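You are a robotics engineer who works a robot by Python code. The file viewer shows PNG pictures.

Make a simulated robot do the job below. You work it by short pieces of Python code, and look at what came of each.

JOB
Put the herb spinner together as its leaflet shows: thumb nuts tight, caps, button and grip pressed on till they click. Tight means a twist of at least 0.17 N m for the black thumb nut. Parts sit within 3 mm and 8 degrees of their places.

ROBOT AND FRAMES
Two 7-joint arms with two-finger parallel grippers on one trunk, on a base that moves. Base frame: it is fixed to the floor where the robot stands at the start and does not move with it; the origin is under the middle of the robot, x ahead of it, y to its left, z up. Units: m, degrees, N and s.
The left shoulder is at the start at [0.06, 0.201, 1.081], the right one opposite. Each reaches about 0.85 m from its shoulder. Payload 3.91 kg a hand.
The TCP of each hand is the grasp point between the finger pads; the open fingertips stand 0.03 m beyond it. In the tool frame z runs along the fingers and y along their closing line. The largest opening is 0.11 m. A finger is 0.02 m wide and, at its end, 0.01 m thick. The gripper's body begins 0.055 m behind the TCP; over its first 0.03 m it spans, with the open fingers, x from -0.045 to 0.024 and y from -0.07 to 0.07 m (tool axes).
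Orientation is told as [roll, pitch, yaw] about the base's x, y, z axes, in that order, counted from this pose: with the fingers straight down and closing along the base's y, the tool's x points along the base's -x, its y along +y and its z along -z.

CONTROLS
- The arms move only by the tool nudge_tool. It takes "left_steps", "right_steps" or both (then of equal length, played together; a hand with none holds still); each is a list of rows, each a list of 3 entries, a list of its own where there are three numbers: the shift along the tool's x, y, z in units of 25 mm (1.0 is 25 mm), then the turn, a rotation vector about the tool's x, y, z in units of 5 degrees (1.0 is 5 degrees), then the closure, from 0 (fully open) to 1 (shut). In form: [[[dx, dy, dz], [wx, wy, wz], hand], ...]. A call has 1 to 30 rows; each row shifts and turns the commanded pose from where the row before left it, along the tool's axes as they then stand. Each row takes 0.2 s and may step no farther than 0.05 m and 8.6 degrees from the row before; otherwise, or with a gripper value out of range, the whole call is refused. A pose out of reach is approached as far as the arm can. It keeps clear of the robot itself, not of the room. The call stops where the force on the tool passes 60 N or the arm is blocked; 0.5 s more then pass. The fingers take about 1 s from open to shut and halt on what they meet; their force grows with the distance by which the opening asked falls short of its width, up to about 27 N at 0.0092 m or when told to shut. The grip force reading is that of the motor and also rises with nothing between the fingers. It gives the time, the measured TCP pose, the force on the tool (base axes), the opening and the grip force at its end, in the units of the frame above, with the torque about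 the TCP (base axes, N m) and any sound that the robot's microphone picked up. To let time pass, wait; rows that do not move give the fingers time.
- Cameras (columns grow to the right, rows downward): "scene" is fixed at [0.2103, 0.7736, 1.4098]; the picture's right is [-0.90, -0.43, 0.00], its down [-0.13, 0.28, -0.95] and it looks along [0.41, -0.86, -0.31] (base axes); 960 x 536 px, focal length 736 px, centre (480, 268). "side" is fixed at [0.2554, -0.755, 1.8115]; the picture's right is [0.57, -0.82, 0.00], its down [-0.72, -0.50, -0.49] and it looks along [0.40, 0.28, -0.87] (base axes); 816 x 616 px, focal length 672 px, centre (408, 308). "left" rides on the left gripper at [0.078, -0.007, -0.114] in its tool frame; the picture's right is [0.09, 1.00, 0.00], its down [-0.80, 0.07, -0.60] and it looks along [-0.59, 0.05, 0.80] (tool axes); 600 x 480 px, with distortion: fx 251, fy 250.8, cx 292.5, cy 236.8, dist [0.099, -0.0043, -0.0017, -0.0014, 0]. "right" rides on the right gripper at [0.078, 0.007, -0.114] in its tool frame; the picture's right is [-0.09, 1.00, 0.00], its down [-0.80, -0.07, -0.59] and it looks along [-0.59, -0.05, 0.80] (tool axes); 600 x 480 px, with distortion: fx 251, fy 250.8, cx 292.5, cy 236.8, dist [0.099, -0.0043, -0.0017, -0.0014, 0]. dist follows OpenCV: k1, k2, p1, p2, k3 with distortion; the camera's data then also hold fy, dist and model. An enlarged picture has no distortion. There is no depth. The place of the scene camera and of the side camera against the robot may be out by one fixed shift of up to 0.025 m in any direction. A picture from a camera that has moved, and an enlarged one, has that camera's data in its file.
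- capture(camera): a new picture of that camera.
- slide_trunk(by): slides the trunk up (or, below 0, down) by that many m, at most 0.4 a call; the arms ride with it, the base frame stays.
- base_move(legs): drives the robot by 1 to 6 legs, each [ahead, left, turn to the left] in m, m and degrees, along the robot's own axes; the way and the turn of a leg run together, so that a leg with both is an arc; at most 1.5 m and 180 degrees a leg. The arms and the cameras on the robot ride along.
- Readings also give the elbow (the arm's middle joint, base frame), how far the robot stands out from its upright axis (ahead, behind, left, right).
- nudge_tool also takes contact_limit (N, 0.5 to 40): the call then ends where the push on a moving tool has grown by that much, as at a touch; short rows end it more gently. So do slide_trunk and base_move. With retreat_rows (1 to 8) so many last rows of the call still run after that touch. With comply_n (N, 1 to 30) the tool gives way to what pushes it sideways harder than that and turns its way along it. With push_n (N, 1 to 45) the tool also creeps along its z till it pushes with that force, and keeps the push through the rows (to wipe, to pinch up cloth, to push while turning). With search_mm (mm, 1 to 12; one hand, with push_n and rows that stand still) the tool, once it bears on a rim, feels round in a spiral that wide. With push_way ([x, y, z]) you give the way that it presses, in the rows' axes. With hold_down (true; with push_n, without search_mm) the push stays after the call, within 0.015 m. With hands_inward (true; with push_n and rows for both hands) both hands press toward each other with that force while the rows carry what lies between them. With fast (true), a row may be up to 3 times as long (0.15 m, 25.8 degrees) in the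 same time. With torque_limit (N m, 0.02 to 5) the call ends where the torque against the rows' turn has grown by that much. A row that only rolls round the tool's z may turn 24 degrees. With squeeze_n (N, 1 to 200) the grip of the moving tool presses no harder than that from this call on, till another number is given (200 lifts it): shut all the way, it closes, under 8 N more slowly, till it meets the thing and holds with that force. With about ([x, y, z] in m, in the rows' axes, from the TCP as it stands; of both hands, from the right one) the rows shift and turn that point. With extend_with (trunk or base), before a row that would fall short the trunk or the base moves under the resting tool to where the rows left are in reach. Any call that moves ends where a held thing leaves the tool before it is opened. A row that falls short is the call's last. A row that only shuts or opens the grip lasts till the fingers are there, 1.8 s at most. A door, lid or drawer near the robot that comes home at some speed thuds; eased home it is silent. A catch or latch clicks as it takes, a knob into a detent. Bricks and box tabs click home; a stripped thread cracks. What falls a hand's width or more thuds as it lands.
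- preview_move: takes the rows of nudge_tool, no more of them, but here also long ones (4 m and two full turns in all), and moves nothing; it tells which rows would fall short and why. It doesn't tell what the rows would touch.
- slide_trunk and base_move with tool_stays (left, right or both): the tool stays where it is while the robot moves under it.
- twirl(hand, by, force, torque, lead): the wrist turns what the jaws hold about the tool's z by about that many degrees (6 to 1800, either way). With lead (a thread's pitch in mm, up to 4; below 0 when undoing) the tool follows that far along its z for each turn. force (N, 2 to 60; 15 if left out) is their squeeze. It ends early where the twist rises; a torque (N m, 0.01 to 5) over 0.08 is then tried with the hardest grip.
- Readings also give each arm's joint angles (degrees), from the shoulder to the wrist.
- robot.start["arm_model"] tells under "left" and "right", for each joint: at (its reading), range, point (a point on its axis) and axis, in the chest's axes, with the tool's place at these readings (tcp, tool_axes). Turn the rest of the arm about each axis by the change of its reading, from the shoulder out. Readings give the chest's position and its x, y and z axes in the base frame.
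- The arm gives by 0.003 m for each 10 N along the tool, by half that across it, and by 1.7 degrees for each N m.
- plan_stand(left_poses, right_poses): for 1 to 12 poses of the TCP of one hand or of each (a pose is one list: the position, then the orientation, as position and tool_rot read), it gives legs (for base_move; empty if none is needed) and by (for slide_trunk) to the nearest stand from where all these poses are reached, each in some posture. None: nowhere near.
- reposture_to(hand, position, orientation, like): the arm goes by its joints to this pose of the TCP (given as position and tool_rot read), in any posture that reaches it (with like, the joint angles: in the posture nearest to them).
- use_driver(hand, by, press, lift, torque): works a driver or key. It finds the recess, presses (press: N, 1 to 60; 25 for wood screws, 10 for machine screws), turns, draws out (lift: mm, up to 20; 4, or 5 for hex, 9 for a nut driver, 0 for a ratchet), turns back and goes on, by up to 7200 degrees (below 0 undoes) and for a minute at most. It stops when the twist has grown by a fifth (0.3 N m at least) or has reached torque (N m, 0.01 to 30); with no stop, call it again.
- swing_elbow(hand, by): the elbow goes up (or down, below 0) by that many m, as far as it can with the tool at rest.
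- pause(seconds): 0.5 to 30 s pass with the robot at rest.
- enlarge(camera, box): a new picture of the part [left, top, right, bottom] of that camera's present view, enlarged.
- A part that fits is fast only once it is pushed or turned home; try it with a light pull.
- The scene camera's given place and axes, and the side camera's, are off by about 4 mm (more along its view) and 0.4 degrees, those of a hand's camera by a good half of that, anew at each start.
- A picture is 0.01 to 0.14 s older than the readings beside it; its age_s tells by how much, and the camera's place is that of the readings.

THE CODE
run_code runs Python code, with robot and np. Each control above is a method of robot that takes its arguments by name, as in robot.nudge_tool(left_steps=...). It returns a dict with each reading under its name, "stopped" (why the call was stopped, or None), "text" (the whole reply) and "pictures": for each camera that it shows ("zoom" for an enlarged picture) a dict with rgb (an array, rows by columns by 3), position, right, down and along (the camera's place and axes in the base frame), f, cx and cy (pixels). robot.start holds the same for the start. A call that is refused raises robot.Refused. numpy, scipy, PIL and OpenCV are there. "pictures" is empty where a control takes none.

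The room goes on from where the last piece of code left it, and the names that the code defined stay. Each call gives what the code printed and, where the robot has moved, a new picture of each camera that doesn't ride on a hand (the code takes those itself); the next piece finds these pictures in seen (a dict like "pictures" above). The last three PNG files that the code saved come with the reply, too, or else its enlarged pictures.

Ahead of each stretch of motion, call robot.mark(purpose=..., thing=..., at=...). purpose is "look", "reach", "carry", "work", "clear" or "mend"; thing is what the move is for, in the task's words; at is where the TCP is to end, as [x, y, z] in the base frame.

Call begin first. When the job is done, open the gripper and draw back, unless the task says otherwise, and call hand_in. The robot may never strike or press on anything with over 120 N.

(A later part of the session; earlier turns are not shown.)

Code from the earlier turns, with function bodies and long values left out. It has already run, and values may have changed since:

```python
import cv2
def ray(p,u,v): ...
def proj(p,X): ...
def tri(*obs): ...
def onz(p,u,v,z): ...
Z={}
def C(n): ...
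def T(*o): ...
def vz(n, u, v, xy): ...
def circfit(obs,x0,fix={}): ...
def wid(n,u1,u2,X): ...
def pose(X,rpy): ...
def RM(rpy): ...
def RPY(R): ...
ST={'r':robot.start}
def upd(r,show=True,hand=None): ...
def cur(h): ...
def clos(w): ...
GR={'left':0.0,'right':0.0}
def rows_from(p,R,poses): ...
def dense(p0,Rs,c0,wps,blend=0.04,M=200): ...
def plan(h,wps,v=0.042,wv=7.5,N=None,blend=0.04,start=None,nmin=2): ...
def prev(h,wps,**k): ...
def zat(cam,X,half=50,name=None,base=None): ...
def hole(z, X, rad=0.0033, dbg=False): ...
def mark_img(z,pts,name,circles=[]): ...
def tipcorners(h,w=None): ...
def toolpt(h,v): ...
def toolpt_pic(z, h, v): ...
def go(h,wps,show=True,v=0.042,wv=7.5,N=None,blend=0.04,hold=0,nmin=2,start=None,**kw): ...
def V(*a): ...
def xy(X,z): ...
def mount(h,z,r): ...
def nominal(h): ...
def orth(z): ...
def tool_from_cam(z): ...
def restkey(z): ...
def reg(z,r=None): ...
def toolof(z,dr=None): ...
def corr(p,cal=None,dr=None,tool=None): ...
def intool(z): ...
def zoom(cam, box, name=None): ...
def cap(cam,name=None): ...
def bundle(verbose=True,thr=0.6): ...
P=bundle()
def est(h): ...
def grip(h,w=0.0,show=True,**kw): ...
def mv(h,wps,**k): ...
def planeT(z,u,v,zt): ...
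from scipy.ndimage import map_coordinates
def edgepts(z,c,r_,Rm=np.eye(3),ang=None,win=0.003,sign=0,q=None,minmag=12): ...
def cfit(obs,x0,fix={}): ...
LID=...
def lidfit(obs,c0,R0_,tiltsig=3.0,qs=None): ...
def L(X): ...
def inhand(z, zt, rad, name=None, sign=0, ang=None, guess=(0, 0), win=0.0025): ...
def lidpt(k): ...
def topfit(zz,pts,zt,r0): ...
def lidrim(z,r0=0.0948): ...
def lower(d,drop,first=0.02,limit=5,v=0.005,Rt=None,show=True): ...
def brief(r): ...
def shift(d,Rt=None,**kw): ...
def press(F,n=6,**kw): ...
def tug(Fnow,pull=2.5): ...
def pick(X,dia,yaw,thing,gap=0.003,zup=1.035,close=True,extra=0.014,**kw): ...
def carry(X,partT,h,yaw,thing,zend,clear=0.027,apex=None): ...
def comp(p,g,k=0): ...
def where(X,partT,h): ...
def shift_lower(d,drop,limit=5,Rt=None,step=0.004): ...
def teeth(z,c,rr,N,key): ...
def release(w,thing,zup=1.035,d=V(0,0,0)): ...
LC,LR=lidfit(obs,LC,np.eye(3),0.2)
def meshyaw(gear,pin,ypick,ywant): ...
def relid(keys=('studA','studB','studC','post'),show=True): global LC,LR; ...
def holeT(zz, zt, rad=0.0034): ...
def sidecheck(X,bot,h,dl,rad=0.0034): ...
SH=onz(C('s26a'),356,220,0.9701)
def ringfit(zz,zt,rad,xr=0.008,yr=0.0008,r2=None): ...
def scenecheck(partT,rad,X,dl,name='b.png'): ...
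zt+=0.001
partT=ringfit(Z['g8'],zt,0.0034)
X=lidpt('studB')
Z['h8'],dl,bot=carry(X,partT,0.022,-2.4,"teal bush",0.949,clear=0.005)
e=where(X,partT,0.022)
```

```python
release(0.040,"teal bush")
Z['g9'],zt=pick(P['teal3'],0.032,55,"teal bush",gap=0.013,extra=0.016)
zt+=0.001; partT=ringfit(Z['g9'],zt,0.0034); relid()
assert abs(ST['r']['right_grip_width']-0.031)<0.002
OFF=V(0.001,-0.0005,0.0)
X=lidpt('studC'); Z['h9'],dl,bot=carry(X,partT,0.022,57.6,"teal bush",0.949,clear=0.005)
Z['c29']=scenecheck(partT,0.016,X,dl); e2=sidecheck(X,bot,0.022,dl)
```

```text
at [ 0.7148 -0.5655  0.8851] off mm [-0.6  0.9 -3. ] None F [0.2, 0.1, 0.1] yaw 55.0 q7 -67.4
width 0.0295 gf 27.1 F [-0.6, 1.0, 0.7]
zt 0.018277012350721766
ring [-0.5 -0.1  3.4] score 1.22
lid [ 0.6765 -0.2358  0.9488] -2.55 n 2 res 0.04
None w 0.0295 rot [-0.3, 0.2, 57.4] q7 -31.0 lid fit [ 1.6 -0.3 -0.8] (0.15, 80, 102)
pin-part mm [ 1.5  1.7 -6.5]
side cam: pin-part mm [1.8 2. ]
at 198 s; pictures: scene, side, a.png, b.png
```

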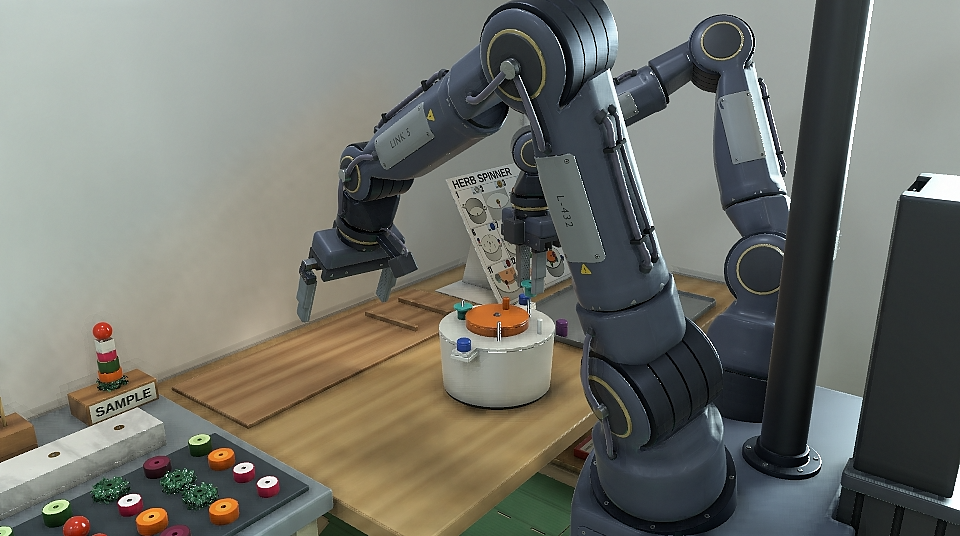

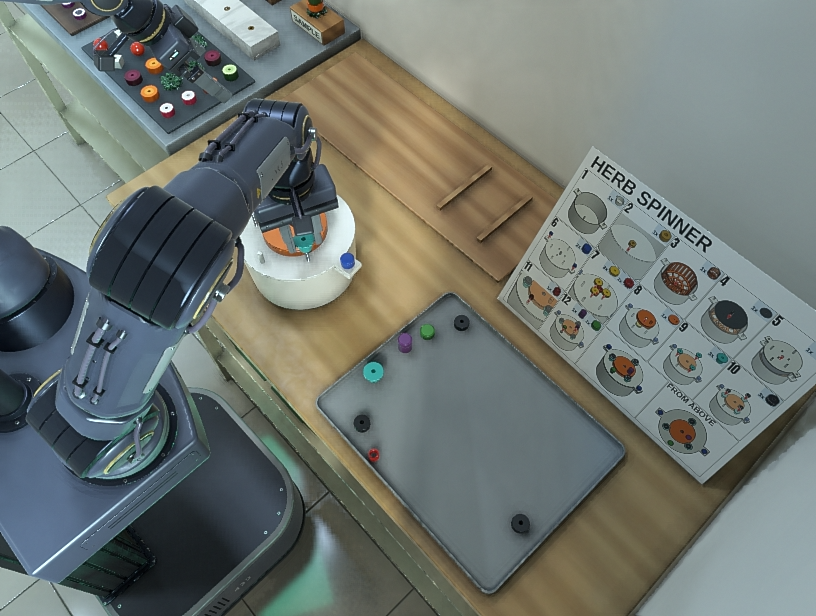

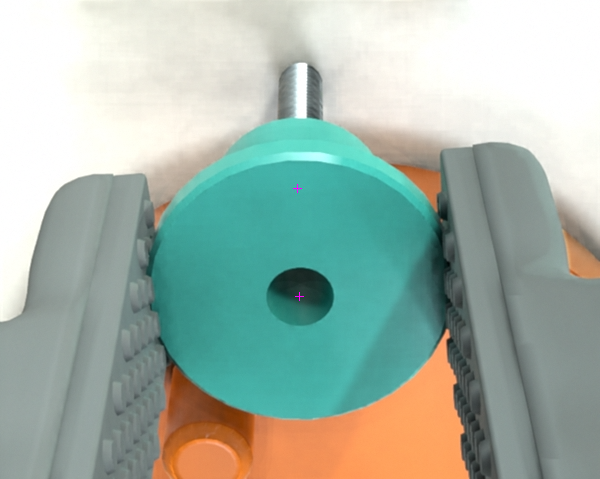

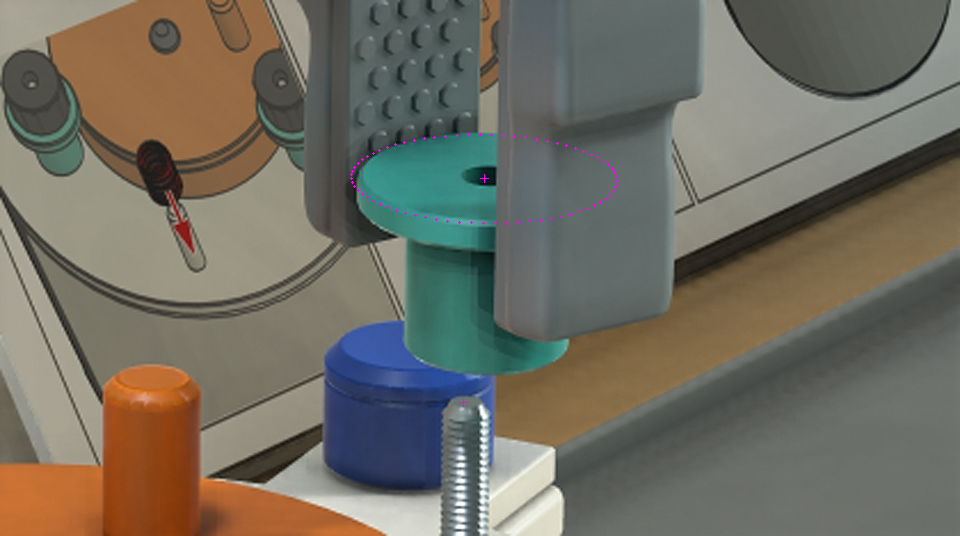

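```python
r=shift_lower(V(0.0017,0.0019,0),0.0392,limit=7,step=0.005)
e=where(X,partT,0.022); scenecheck(partT,0.016,X,dl,'a.png');
```

```text
went [  3.3   3.  -37.3] F [-0.6, -0.1, 2.2] M [0.03, 0.04, 0.0] stop:  None
lid fit [ 2.5  0.3 -0.2] (0.24, 66, 84) pin tip - part bottom mm [-1.  -0.7 31.4]
at 201 s; pictures: scene, side, a.png
```

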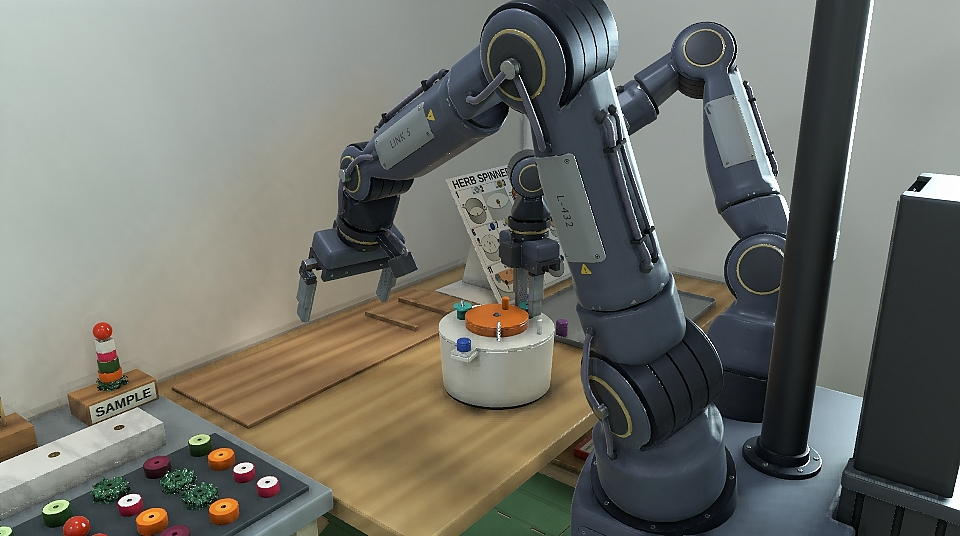

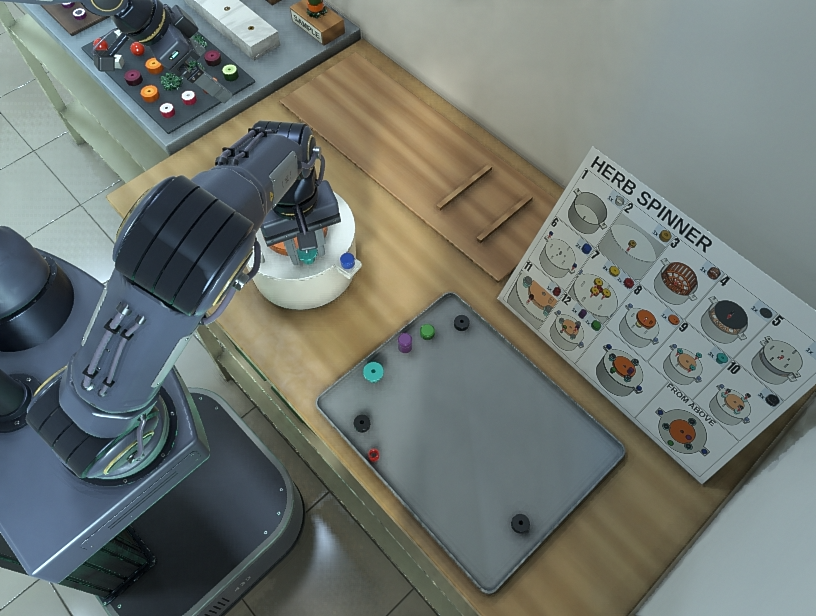

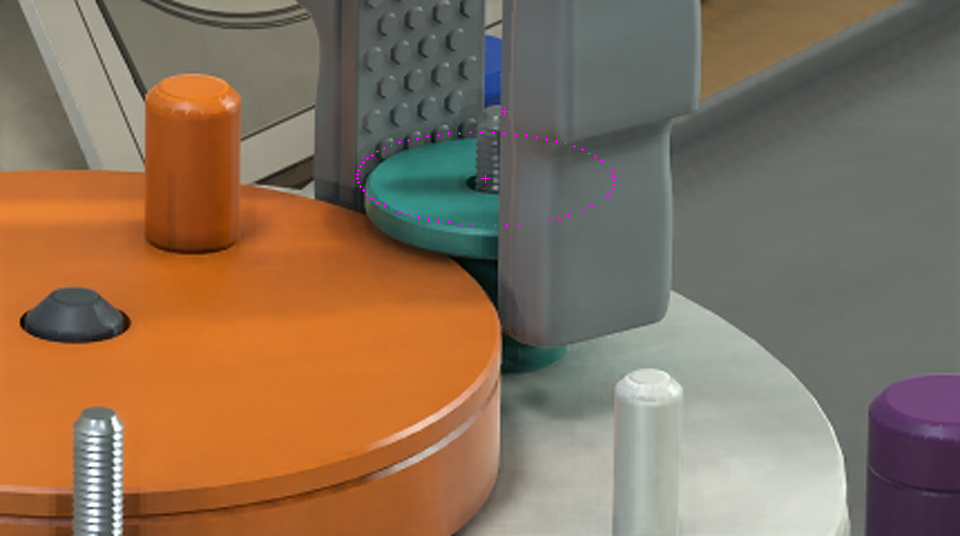

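```python
release(0.039,"teal bush",d=V(0,0,0.001))
Z['g10'],zt=pick(P['teal1'],0.032,85,"teal bush",gap=0.013,extra=0.016)
zt+=0.001; partT=ringfit(Z['g10'],zt,0.0034); relid(keys=('studA','post','capL','capR'))
assert abs(ST['r']['right_grip_width']-0.0305)<0.002
X=lidpt('studA'); Z['h10'],dl,bot=carry(X,partT,0.022,117.6,"teal bush",0.949,clear=0.005)
Z['c30']=scenecheck(partT,0.016,X,dl); e2=sidecheck(X,bot,0.022,dl)
```

```text
at [ 0.5756 -0.4581  0.8862] off mm [ 1.   0.5 -1.9] None F [0.5, -0.3, -0.5] yaw 85.1 q7 -78.4
width 0.0302 gf 27.1 F [0.6, 0.0, 2.4]
zt 0.019758520605997365
ring [-0.1 -0.1  3.4] score 0.96
lid [ 0.6766 -0.2354  0.9488] -2.36 n 4 res 0.57
None w 0.0302 rot [0.1, 0.1, 117.6] q7 -70.9 lid fit [ 1.3  0.7 -0.3] (0.12, 75, 81)
pin-part mm [-0.3 -1.  -7.4]
side cam: hole not seen (408.9021437078206, 325.4659035772573, np.float64(5.58601435302146))
at 208 s; pictures: scene, side, a.png, b.png
```

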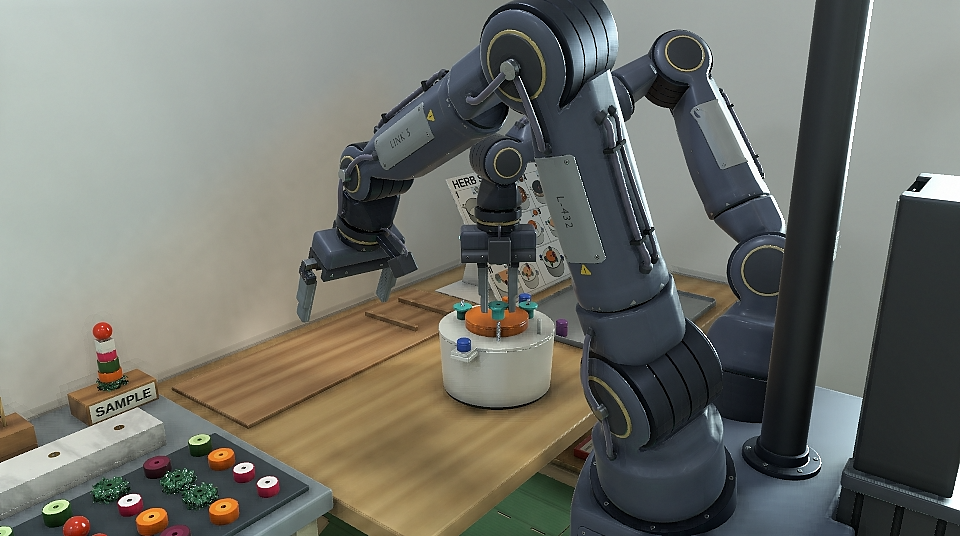

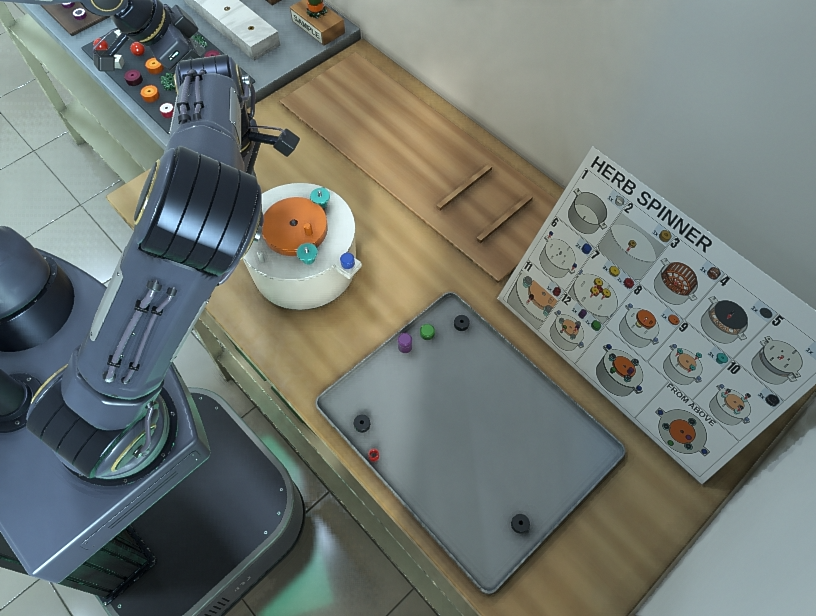

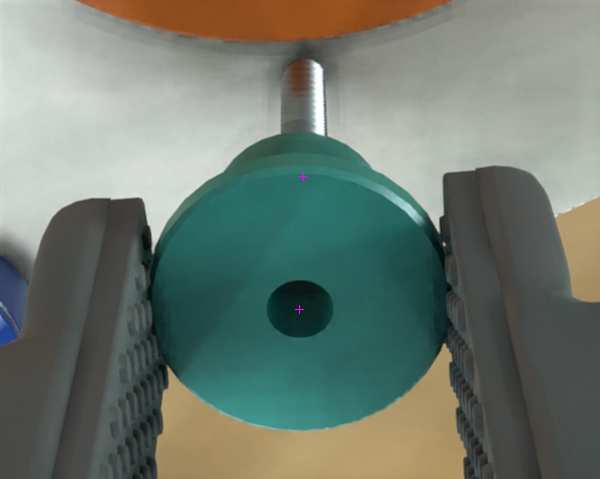

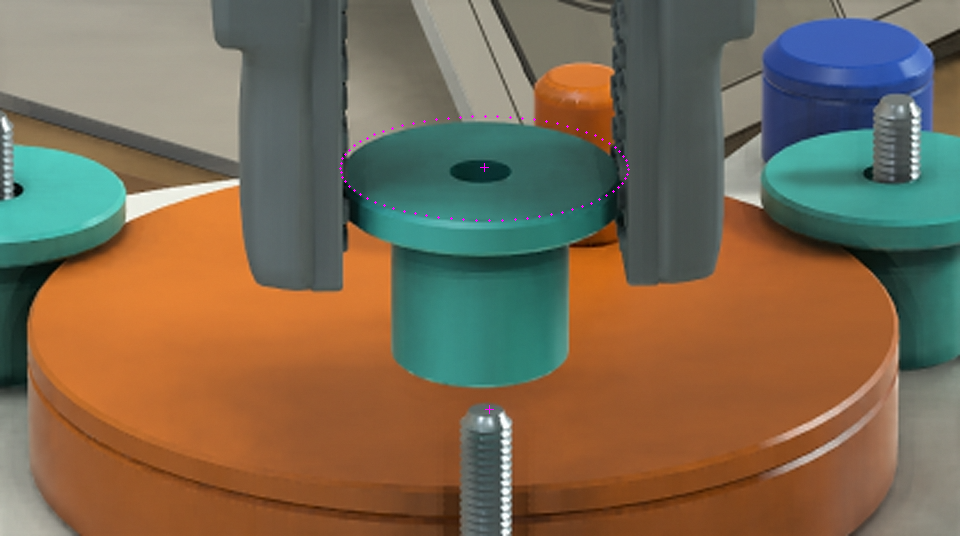

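```python
r=shift_lower(V(-0.0003,-0.0009,0),0.0395,limit=7,step=0.005)
e=where(X,partT,0.022); scenecheck(partT,0.016,X,dl,'a.png');
```

```text
went [ -0.9  -1.8 -39.1] F [-1.3, -0.3, 4.6] M [0.05, 0.03, 0.01] stop:  None
lid fit [ 1.8  0.3 -0.4] (0.12, 74, 78) pin tip - part bottom mm [ 1.   0.5 31.5]
at 211 s; pictures: scene, side, a.png
```

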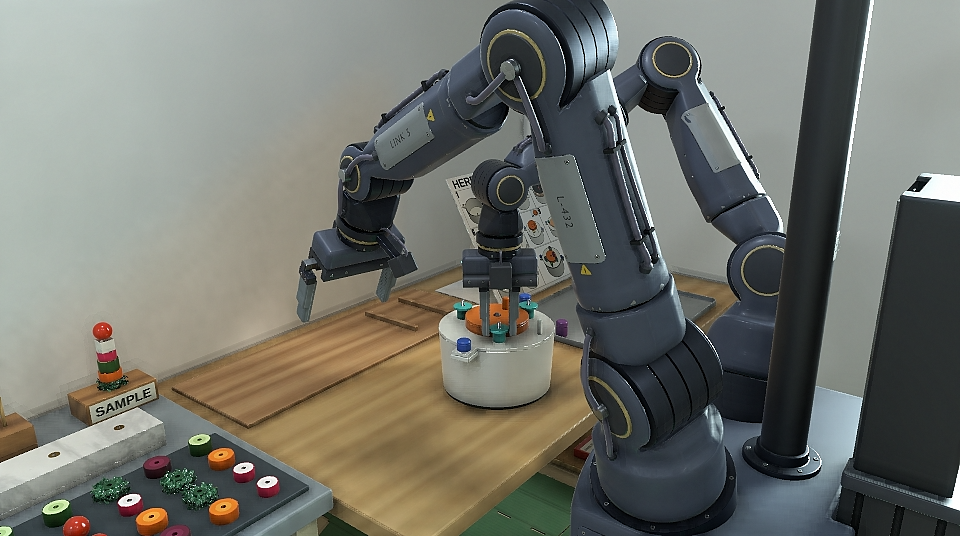

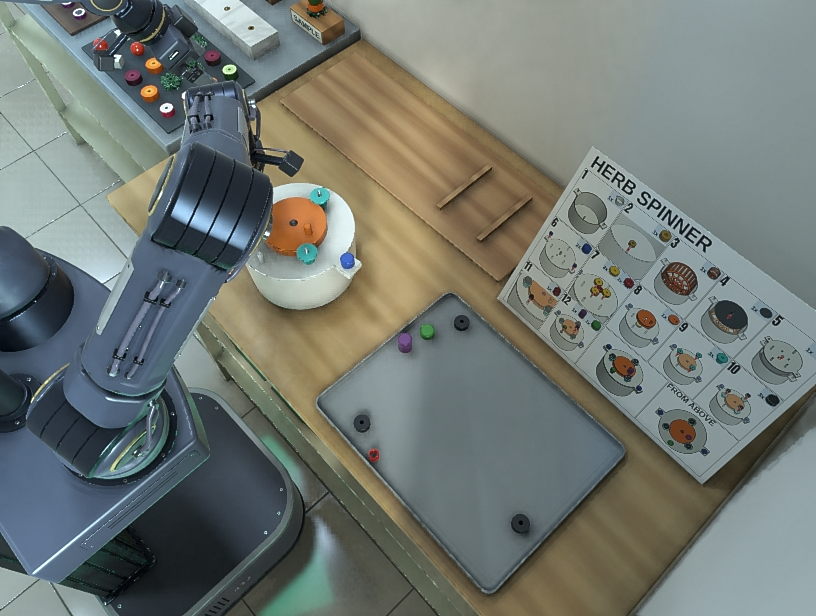

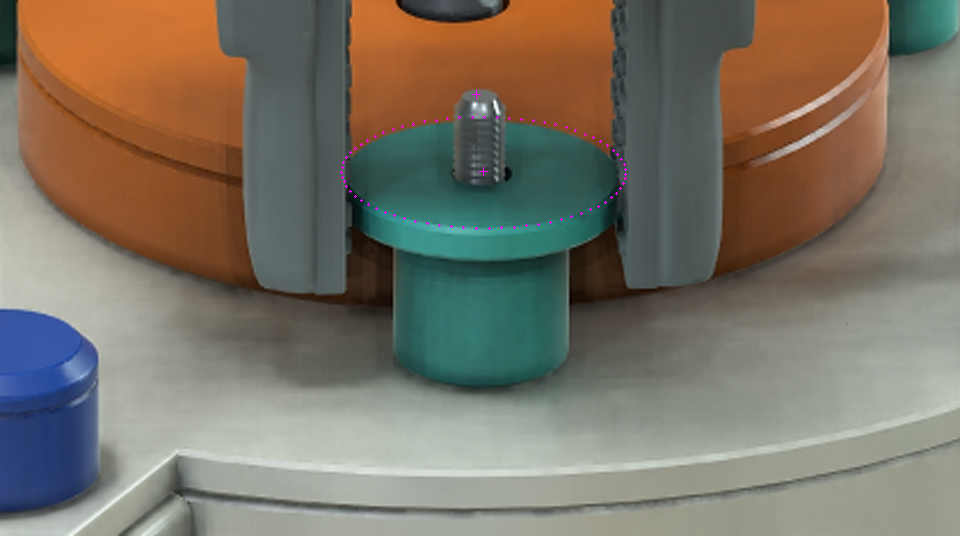

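```python
release(0.039,"teal bush",d=V(0,0,0.002))
Z['g11'],zt=pick(P['nut1'],0.026,120,"black thumb nut",gap=0.0035,extra=0.013,close=False)
zt+=0.001; partT=ringfit(Z['g11'],zt,0.0033,yr=0.0045); p,R=toolof(Z['g11']); mark_img(Z['g11'],[p+R@partT],'a.png',[(p+R@partT,0.012)])
Z['s31']=zoom('side',[225,175,385,305],'b.png')
```

```text
at [ 0.5005 -0.4929  0.8775] off mm [-0.1 -2.4 -1.1] None F [0.1, 1.2, 0.4] yaw 120.0 q7 -121.7
zt 0.0208218733612342
ring [-1.5 -1.4  3.3] score 1.3
at 215 s; pictures: scene, side, a.png, b.png
```

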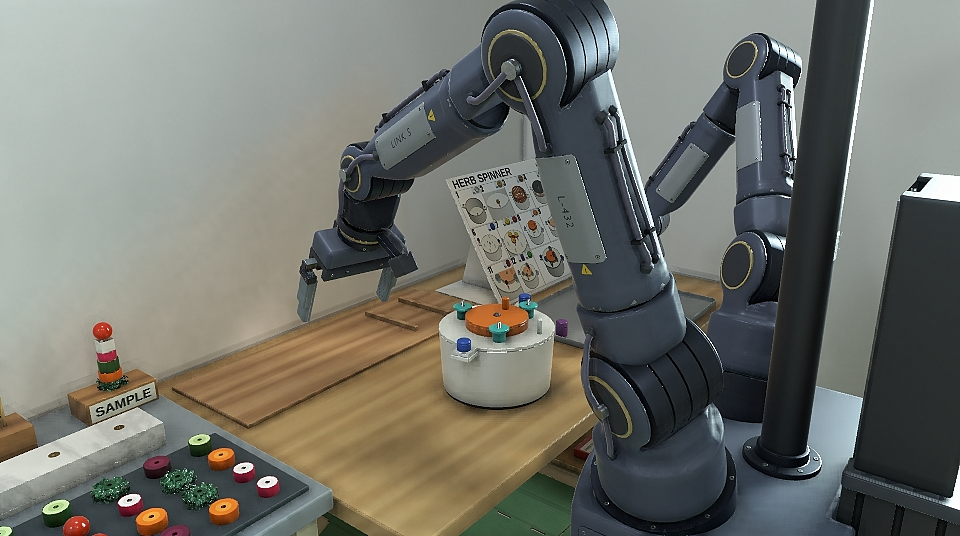

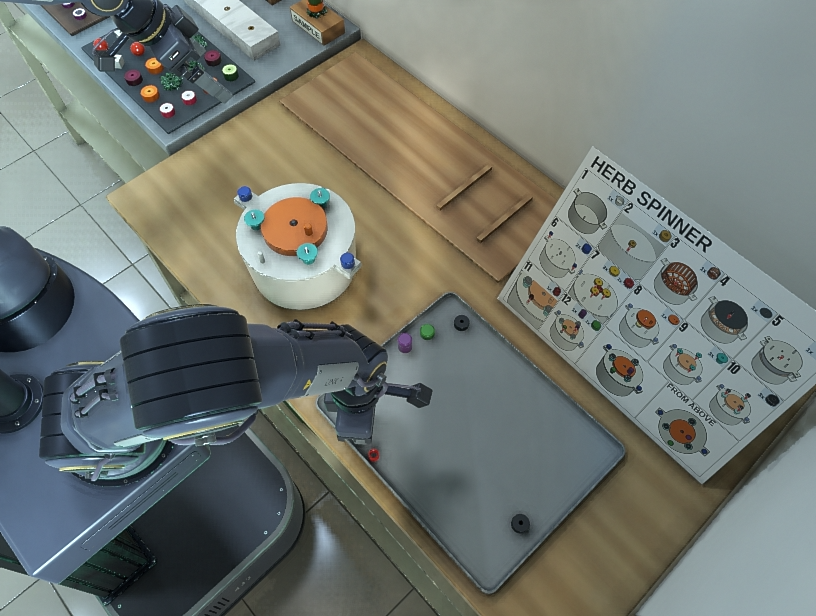

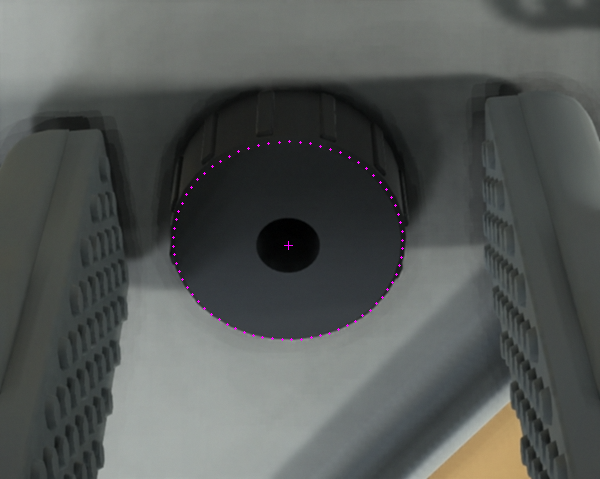

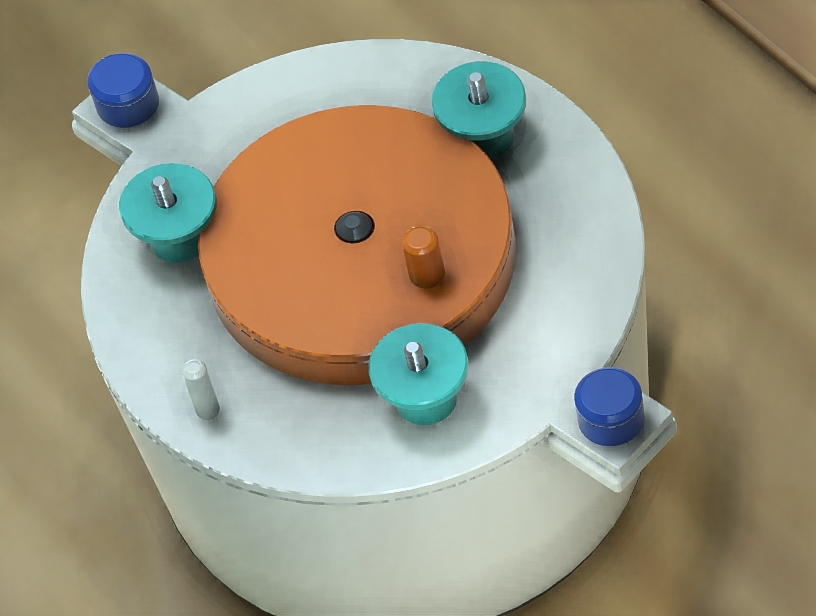

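```python
LC,LR=lidfit([('s31','studA',160,181),('s31','studB',476,77),('s31','studC',413.5,346.5),('s31','post',194.5,367),('c30','studC',897,102)][:4],LC,LR,0.02)
Q=[onz(C('s31'),u,v,0.9488+LID[k][2]) for k,u,v in [('studA',160,181),('studB',476,77),('studC',413.5,346.5),('post',194.5,367)]]
LC=xy(np.mean([q_-LR@LID[k] for q_,k in zip(Q,['studA','studB','studC','post'])],0),0.9488); print(LC)
REF={'z':Z['s31'],'pts':{'studB':(476,77),'studC':(413.5,346.5),'studA':(160,181),'post':(194.5,367),'capL':(120,76),'capR':(608,392)},'LC':LC.copy(),'LR':LR.copy()}
def centre_grip(partT,zt,rad,**kw):
    p,R=est('right'); d=R@V(partT[0],partT[1],0); c=GR['right']
    rows=(rows_from(p,R,[(p+d,R,c)]) if np.linalg.norm(d)>0.0006 else [])+[[[0,0,0],[0,0,0],1.0]]
    r=upd(robot.nudge_tool(right_steps=rows,**kw),False); GR['right']=1.0; print('width',r['right_grip_width'],'F',r['right_ft_force'])
    z=cap('right'); p2,R2=toolof(z); zz=zat('right',p2+R2@V(0,0,zt),50,base=z); return zz,ringfit(zz,zt,rad,xr=0.004)
Z['g11b'],partT=centre_grip(partT,zt,0.0033)
X=lidpt('studA'); Z['h11'],dl,bot=carry(X,partT,0.012,165,"black thumb nut",0.978,clear=0.005,apex=1.045)
Z['c32']=scenecheck(partT,0.012,X,dl); e2=sidecheck(X,bot,0.012,dl)
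```

```text
lid [ 0.6772 -0.2354  0.9488] [ 0.05  0.03 -2.13] res [ 0.2  0.1 -0.  -0.1 -0.  -0.1 -0.2  0.1]
[ 0.6772 -0.2354  0.9488]
width 0.0239 F [-0.2, 0.2, -1.0]
ring [-0.9 -0.1  3.3] score 1.25
None w 0.0239 rot [-0.1, 0.1, 164.8] q7 -114.9 lid fit [ 0.7 -0.5 -0.9] (0.15, 65, 81)
pin-part mm [ 0.1 -2.8 -7.7]
side cam: hole not seen (402.989006816809, 312.71184744153936, np.float64(6.272379400698618))
at 219 s; pictures: scene, side, a.png, b.png
```

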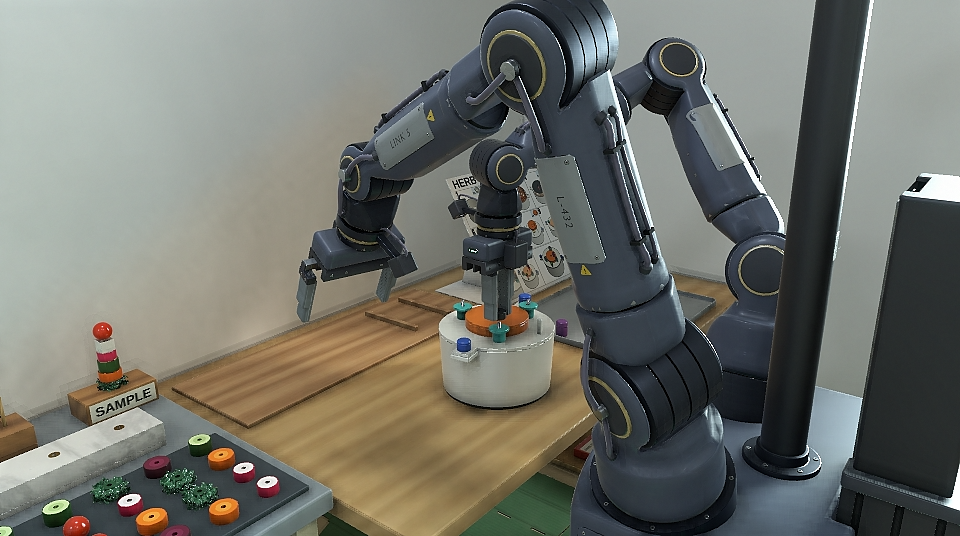

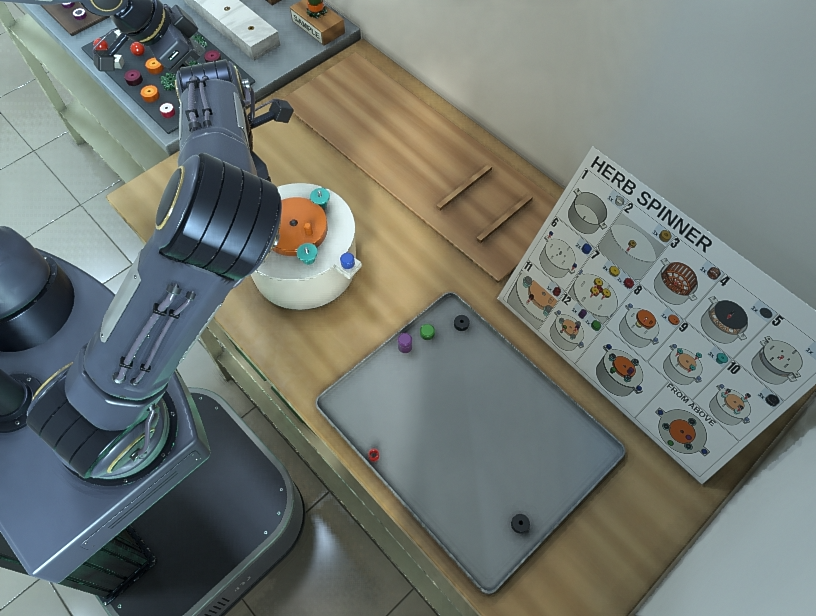

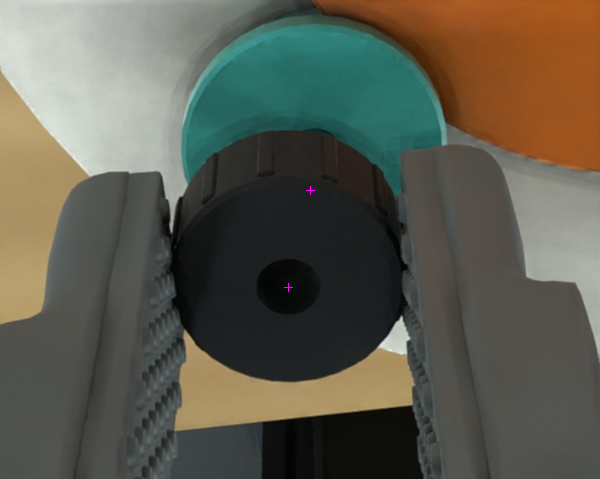

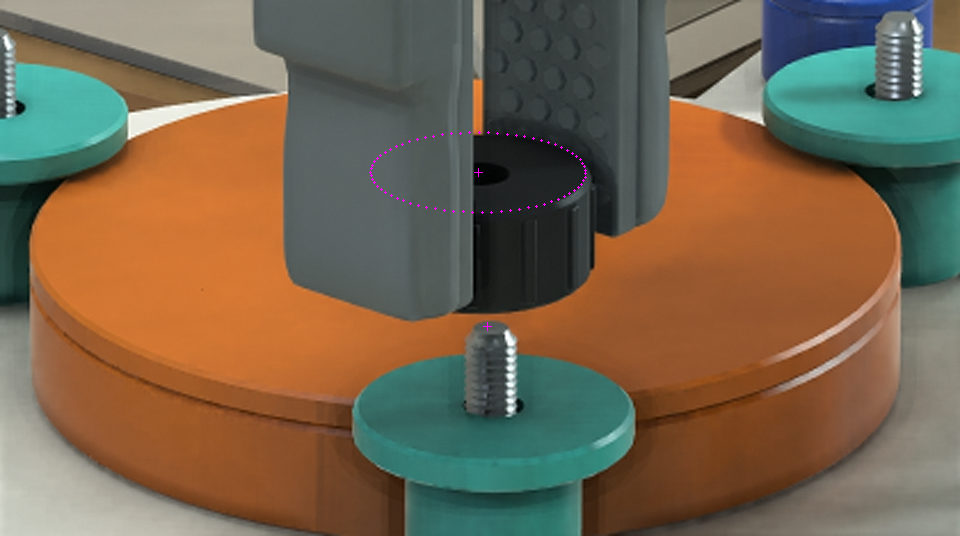

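```python
r=shift_lower(V(-0.0001,-0.0027,0),0.0145,limit=5,step=0.003)
e=where(X,partT,0.012); scenecheck(partT,0.012,X,lidrim(cap('right'))[0][:3]-LC,'a.png');
```

```text
went [-2.  -2.5 -8. ] F [0.1, 0.1, -0.6] M [0.06, 0.0, -0.01] stop: stopped in row 6 (ri None
lid fit [-0.6  0.  -0.7] (0.1, 69, 81) pin tip - part bottom mm [0.9 0.2 0.5]
at 220 s; pictures: scene, side, a.png
```

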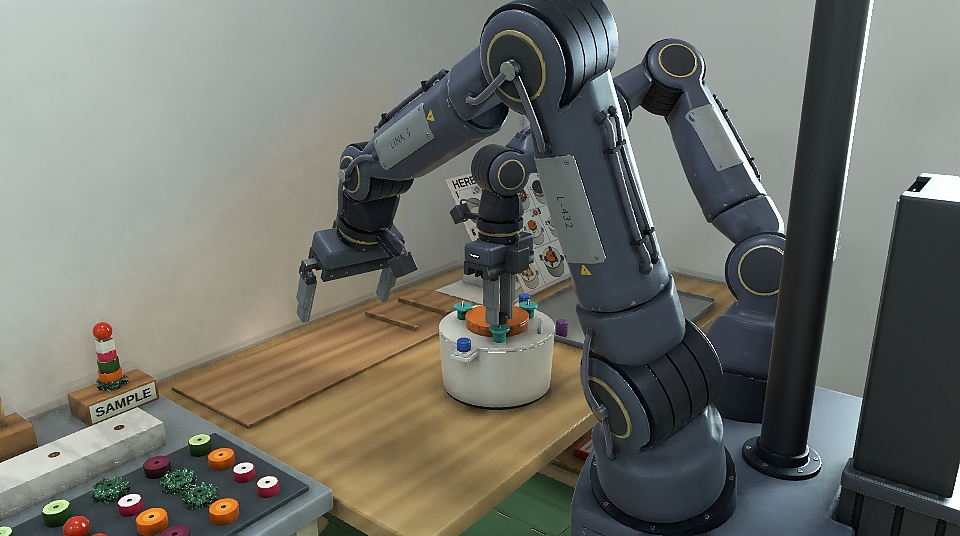

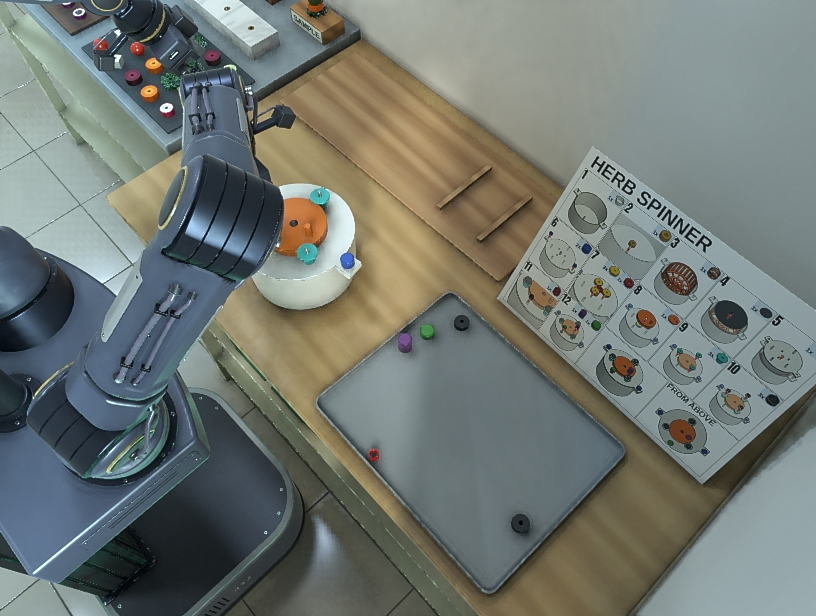

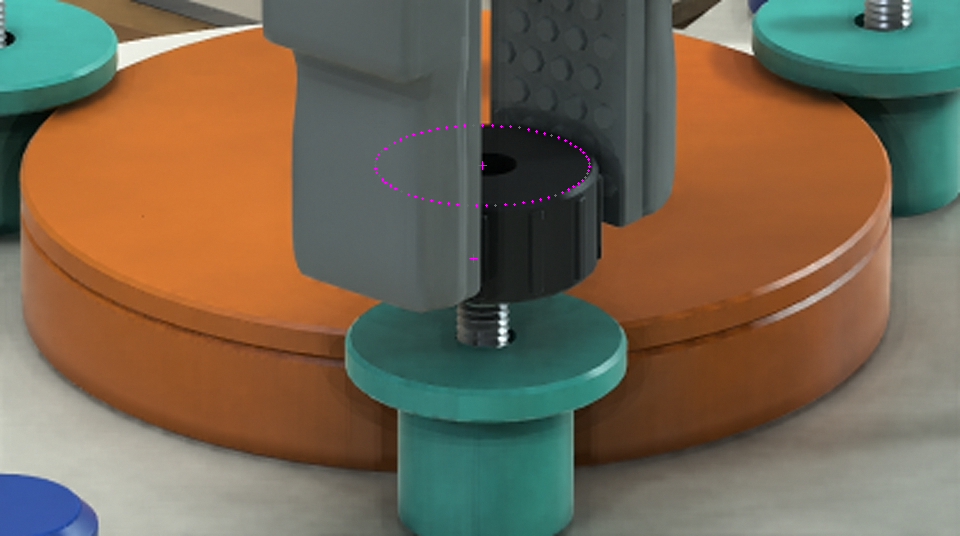

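```python
p0,R=est('right'); robot.mark(purpose="work",thing="black thumb nut",at=L(p0-V(0,0,0.009)))
rows=[[[0,0,0],[0,0,0],1.0]]*2+[[[0,0,0],[0,0,1.66],1.0]]*26
r=upd(robot.nudge_tool(right_steps=rows,push_n=4,about=[float(partT[0]),float(partT[1]),0.0],torque_limit=0.15),False); brief(r)
print((est('right')[0]-p0)*1000, r['right_joint angles'])
e=where(X,partT,0.012); Z['c33']=zat('scene',X,35,'a.png')
```

```text
time: 226.4 | right_position: [0.6464, -0.179, 1.0071] | right_tool_rot: [0.2, -0.1, -50.8] | right_ft_force: [0.1, -1.3, 4.6] | right_moment: [-0.01, -0.06, 0.04] | right_grip_width: 0.024 | right_grip_force: 27.3
[-0.0673  0.8867 -6.5727] [-41.0, 33.8, -12.2, 101.9, -12.8, 55.6, 78.2]
lid fit [-0.7 -0.6 -0.2] (0.19, 91, 110) pin tip - part bottom mm [-0.6 -0.2  7.5]
at 226 s; pictures: scene, side, a.png
```

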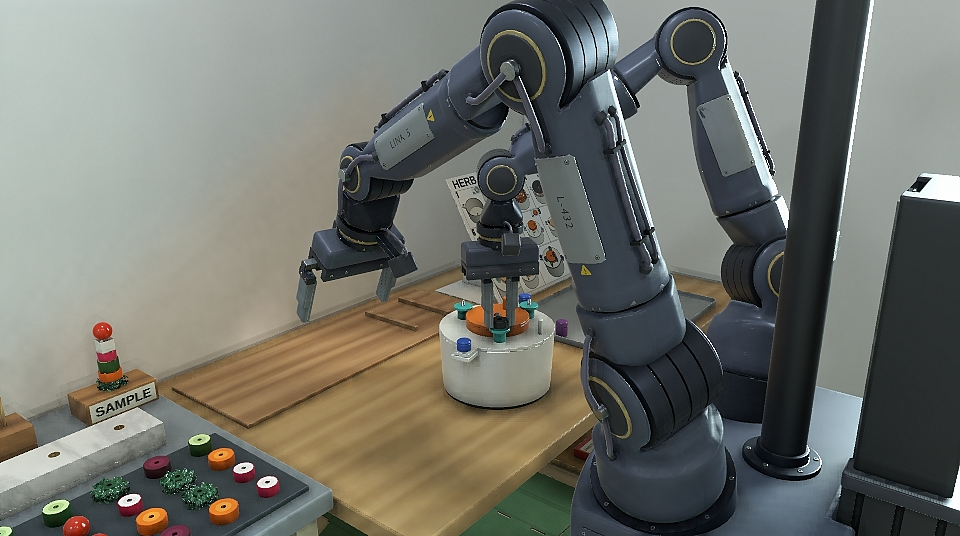

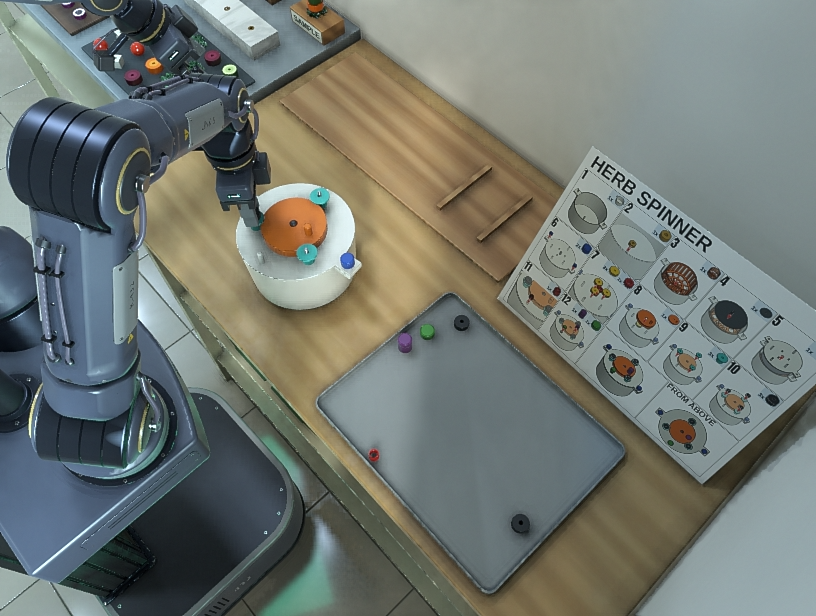

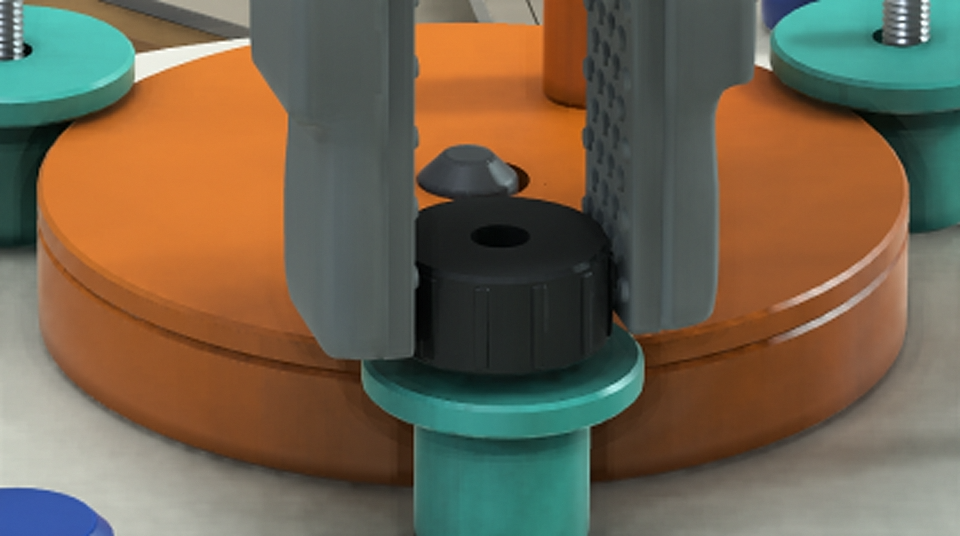

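```python
p,R=est('right'); shift(R@V(partT[0]*0.7,0,0)+V(0,0,0.0016))
p0,R=est('right')
r=upd(robot.twirl(hand='right',by=1440,force=15,torque=0.25,lead=1.0),False); brief(r); print((est('right')[0]-p0)*1000,r['right_joint angles'])
GR['right']=clos(r['right_grip_width'])
Z['c34']=zat('scene',X,35,'a.png')
```

```text
time: 291.0 | right_position: [0.6485, -0.1768, 1.0053] | right_tool_rot: [-0.6, 0.2, -35.2] | right_ft_force: [-0.2, 0.9, -0.6] | right_mean force: [-0.29, -0.07, -0.06] | right_moment: [0.01, -0.01, -0.02] | right_grip_width: 0.0377 | right_grip_force: 0.1 | fingers rolled: 879.0 | strokes: 8 | stopped: the twist at the wrist rose to the torque asked for
[ 2.0508  0.9077 -1.6311] [-49.0, 35.9, -23.2, 101.1, -5.1, 55.7, 56.1]
at 291 s; pictures: scene, side, a.png
```

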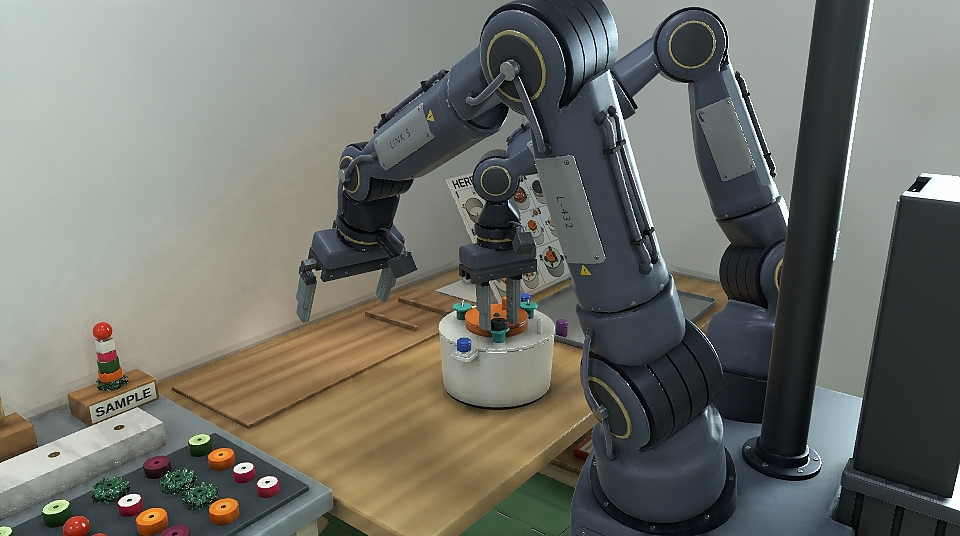

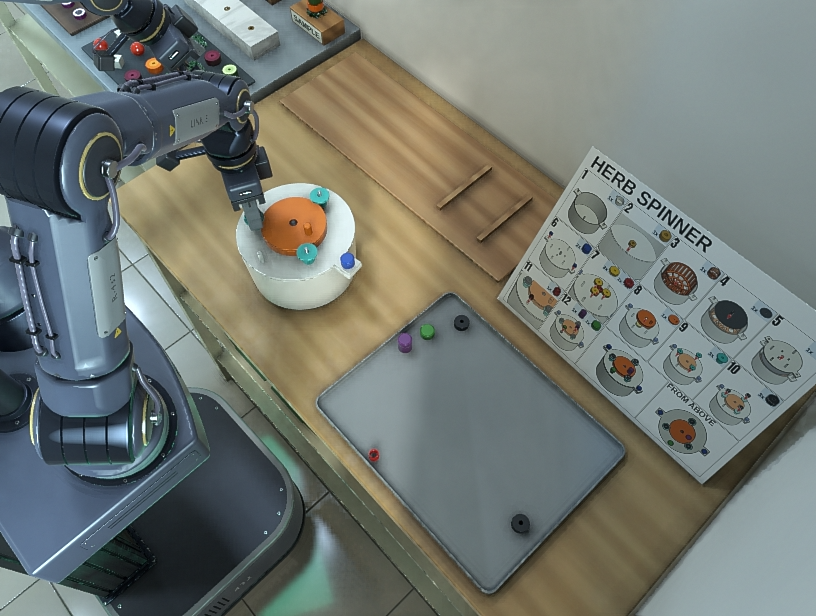

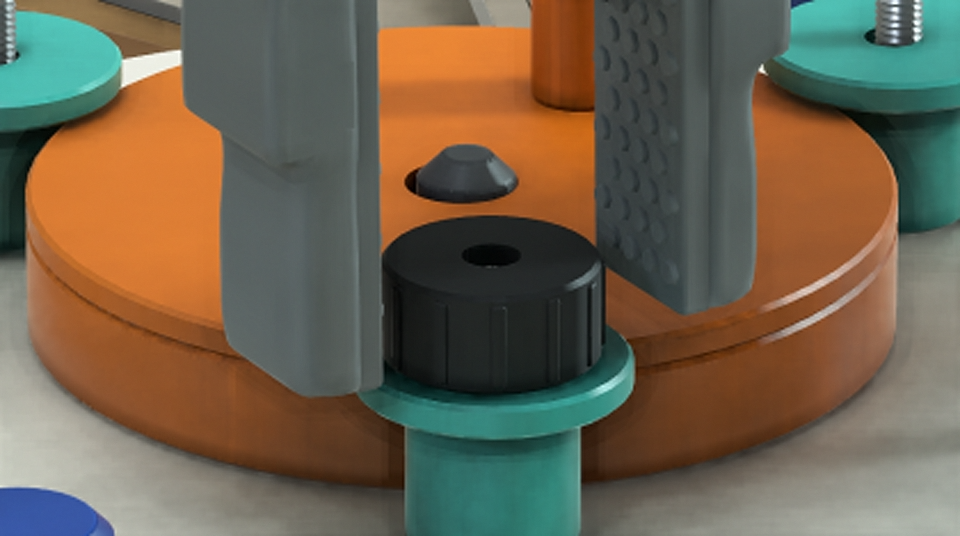

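```python
Z['g12'],zt=pick(P['nut2'],0.026,-12.6,"black thumb nut",gap=0.0045,extra=0.013,close=False)
zt+=0.001; partT=ringfit(Z['g12'],zt,0.0033,yr=0.0055); p,R=toolof(Z['g12']); mark_img(Z['g12'],[p+R@partT],'a.png',[(p+R@partT,0.012)])
print(ST['r']['right_joint angles']); Z['s35']=zoom('side',[225,175,385,305],'b.png'); relid(keys=('studB','studC','post'))
```

```text
at [ 0.7315 -0.5227  0.8793] off mm [-0.1 -0.5 -0.3] None F [-0.8, -0.2, -0.3] yaw -12.6 q7 -10.9
zt 0.022503274938000306
ring [-1.9 -0.3  3.3] score 1.01
[3.1, 49.4, -19.9, 75.9, -5.3, 50.8, -10.9]
relid: too few
at 294 s; pictures: scene, side, a.png, b.png
```

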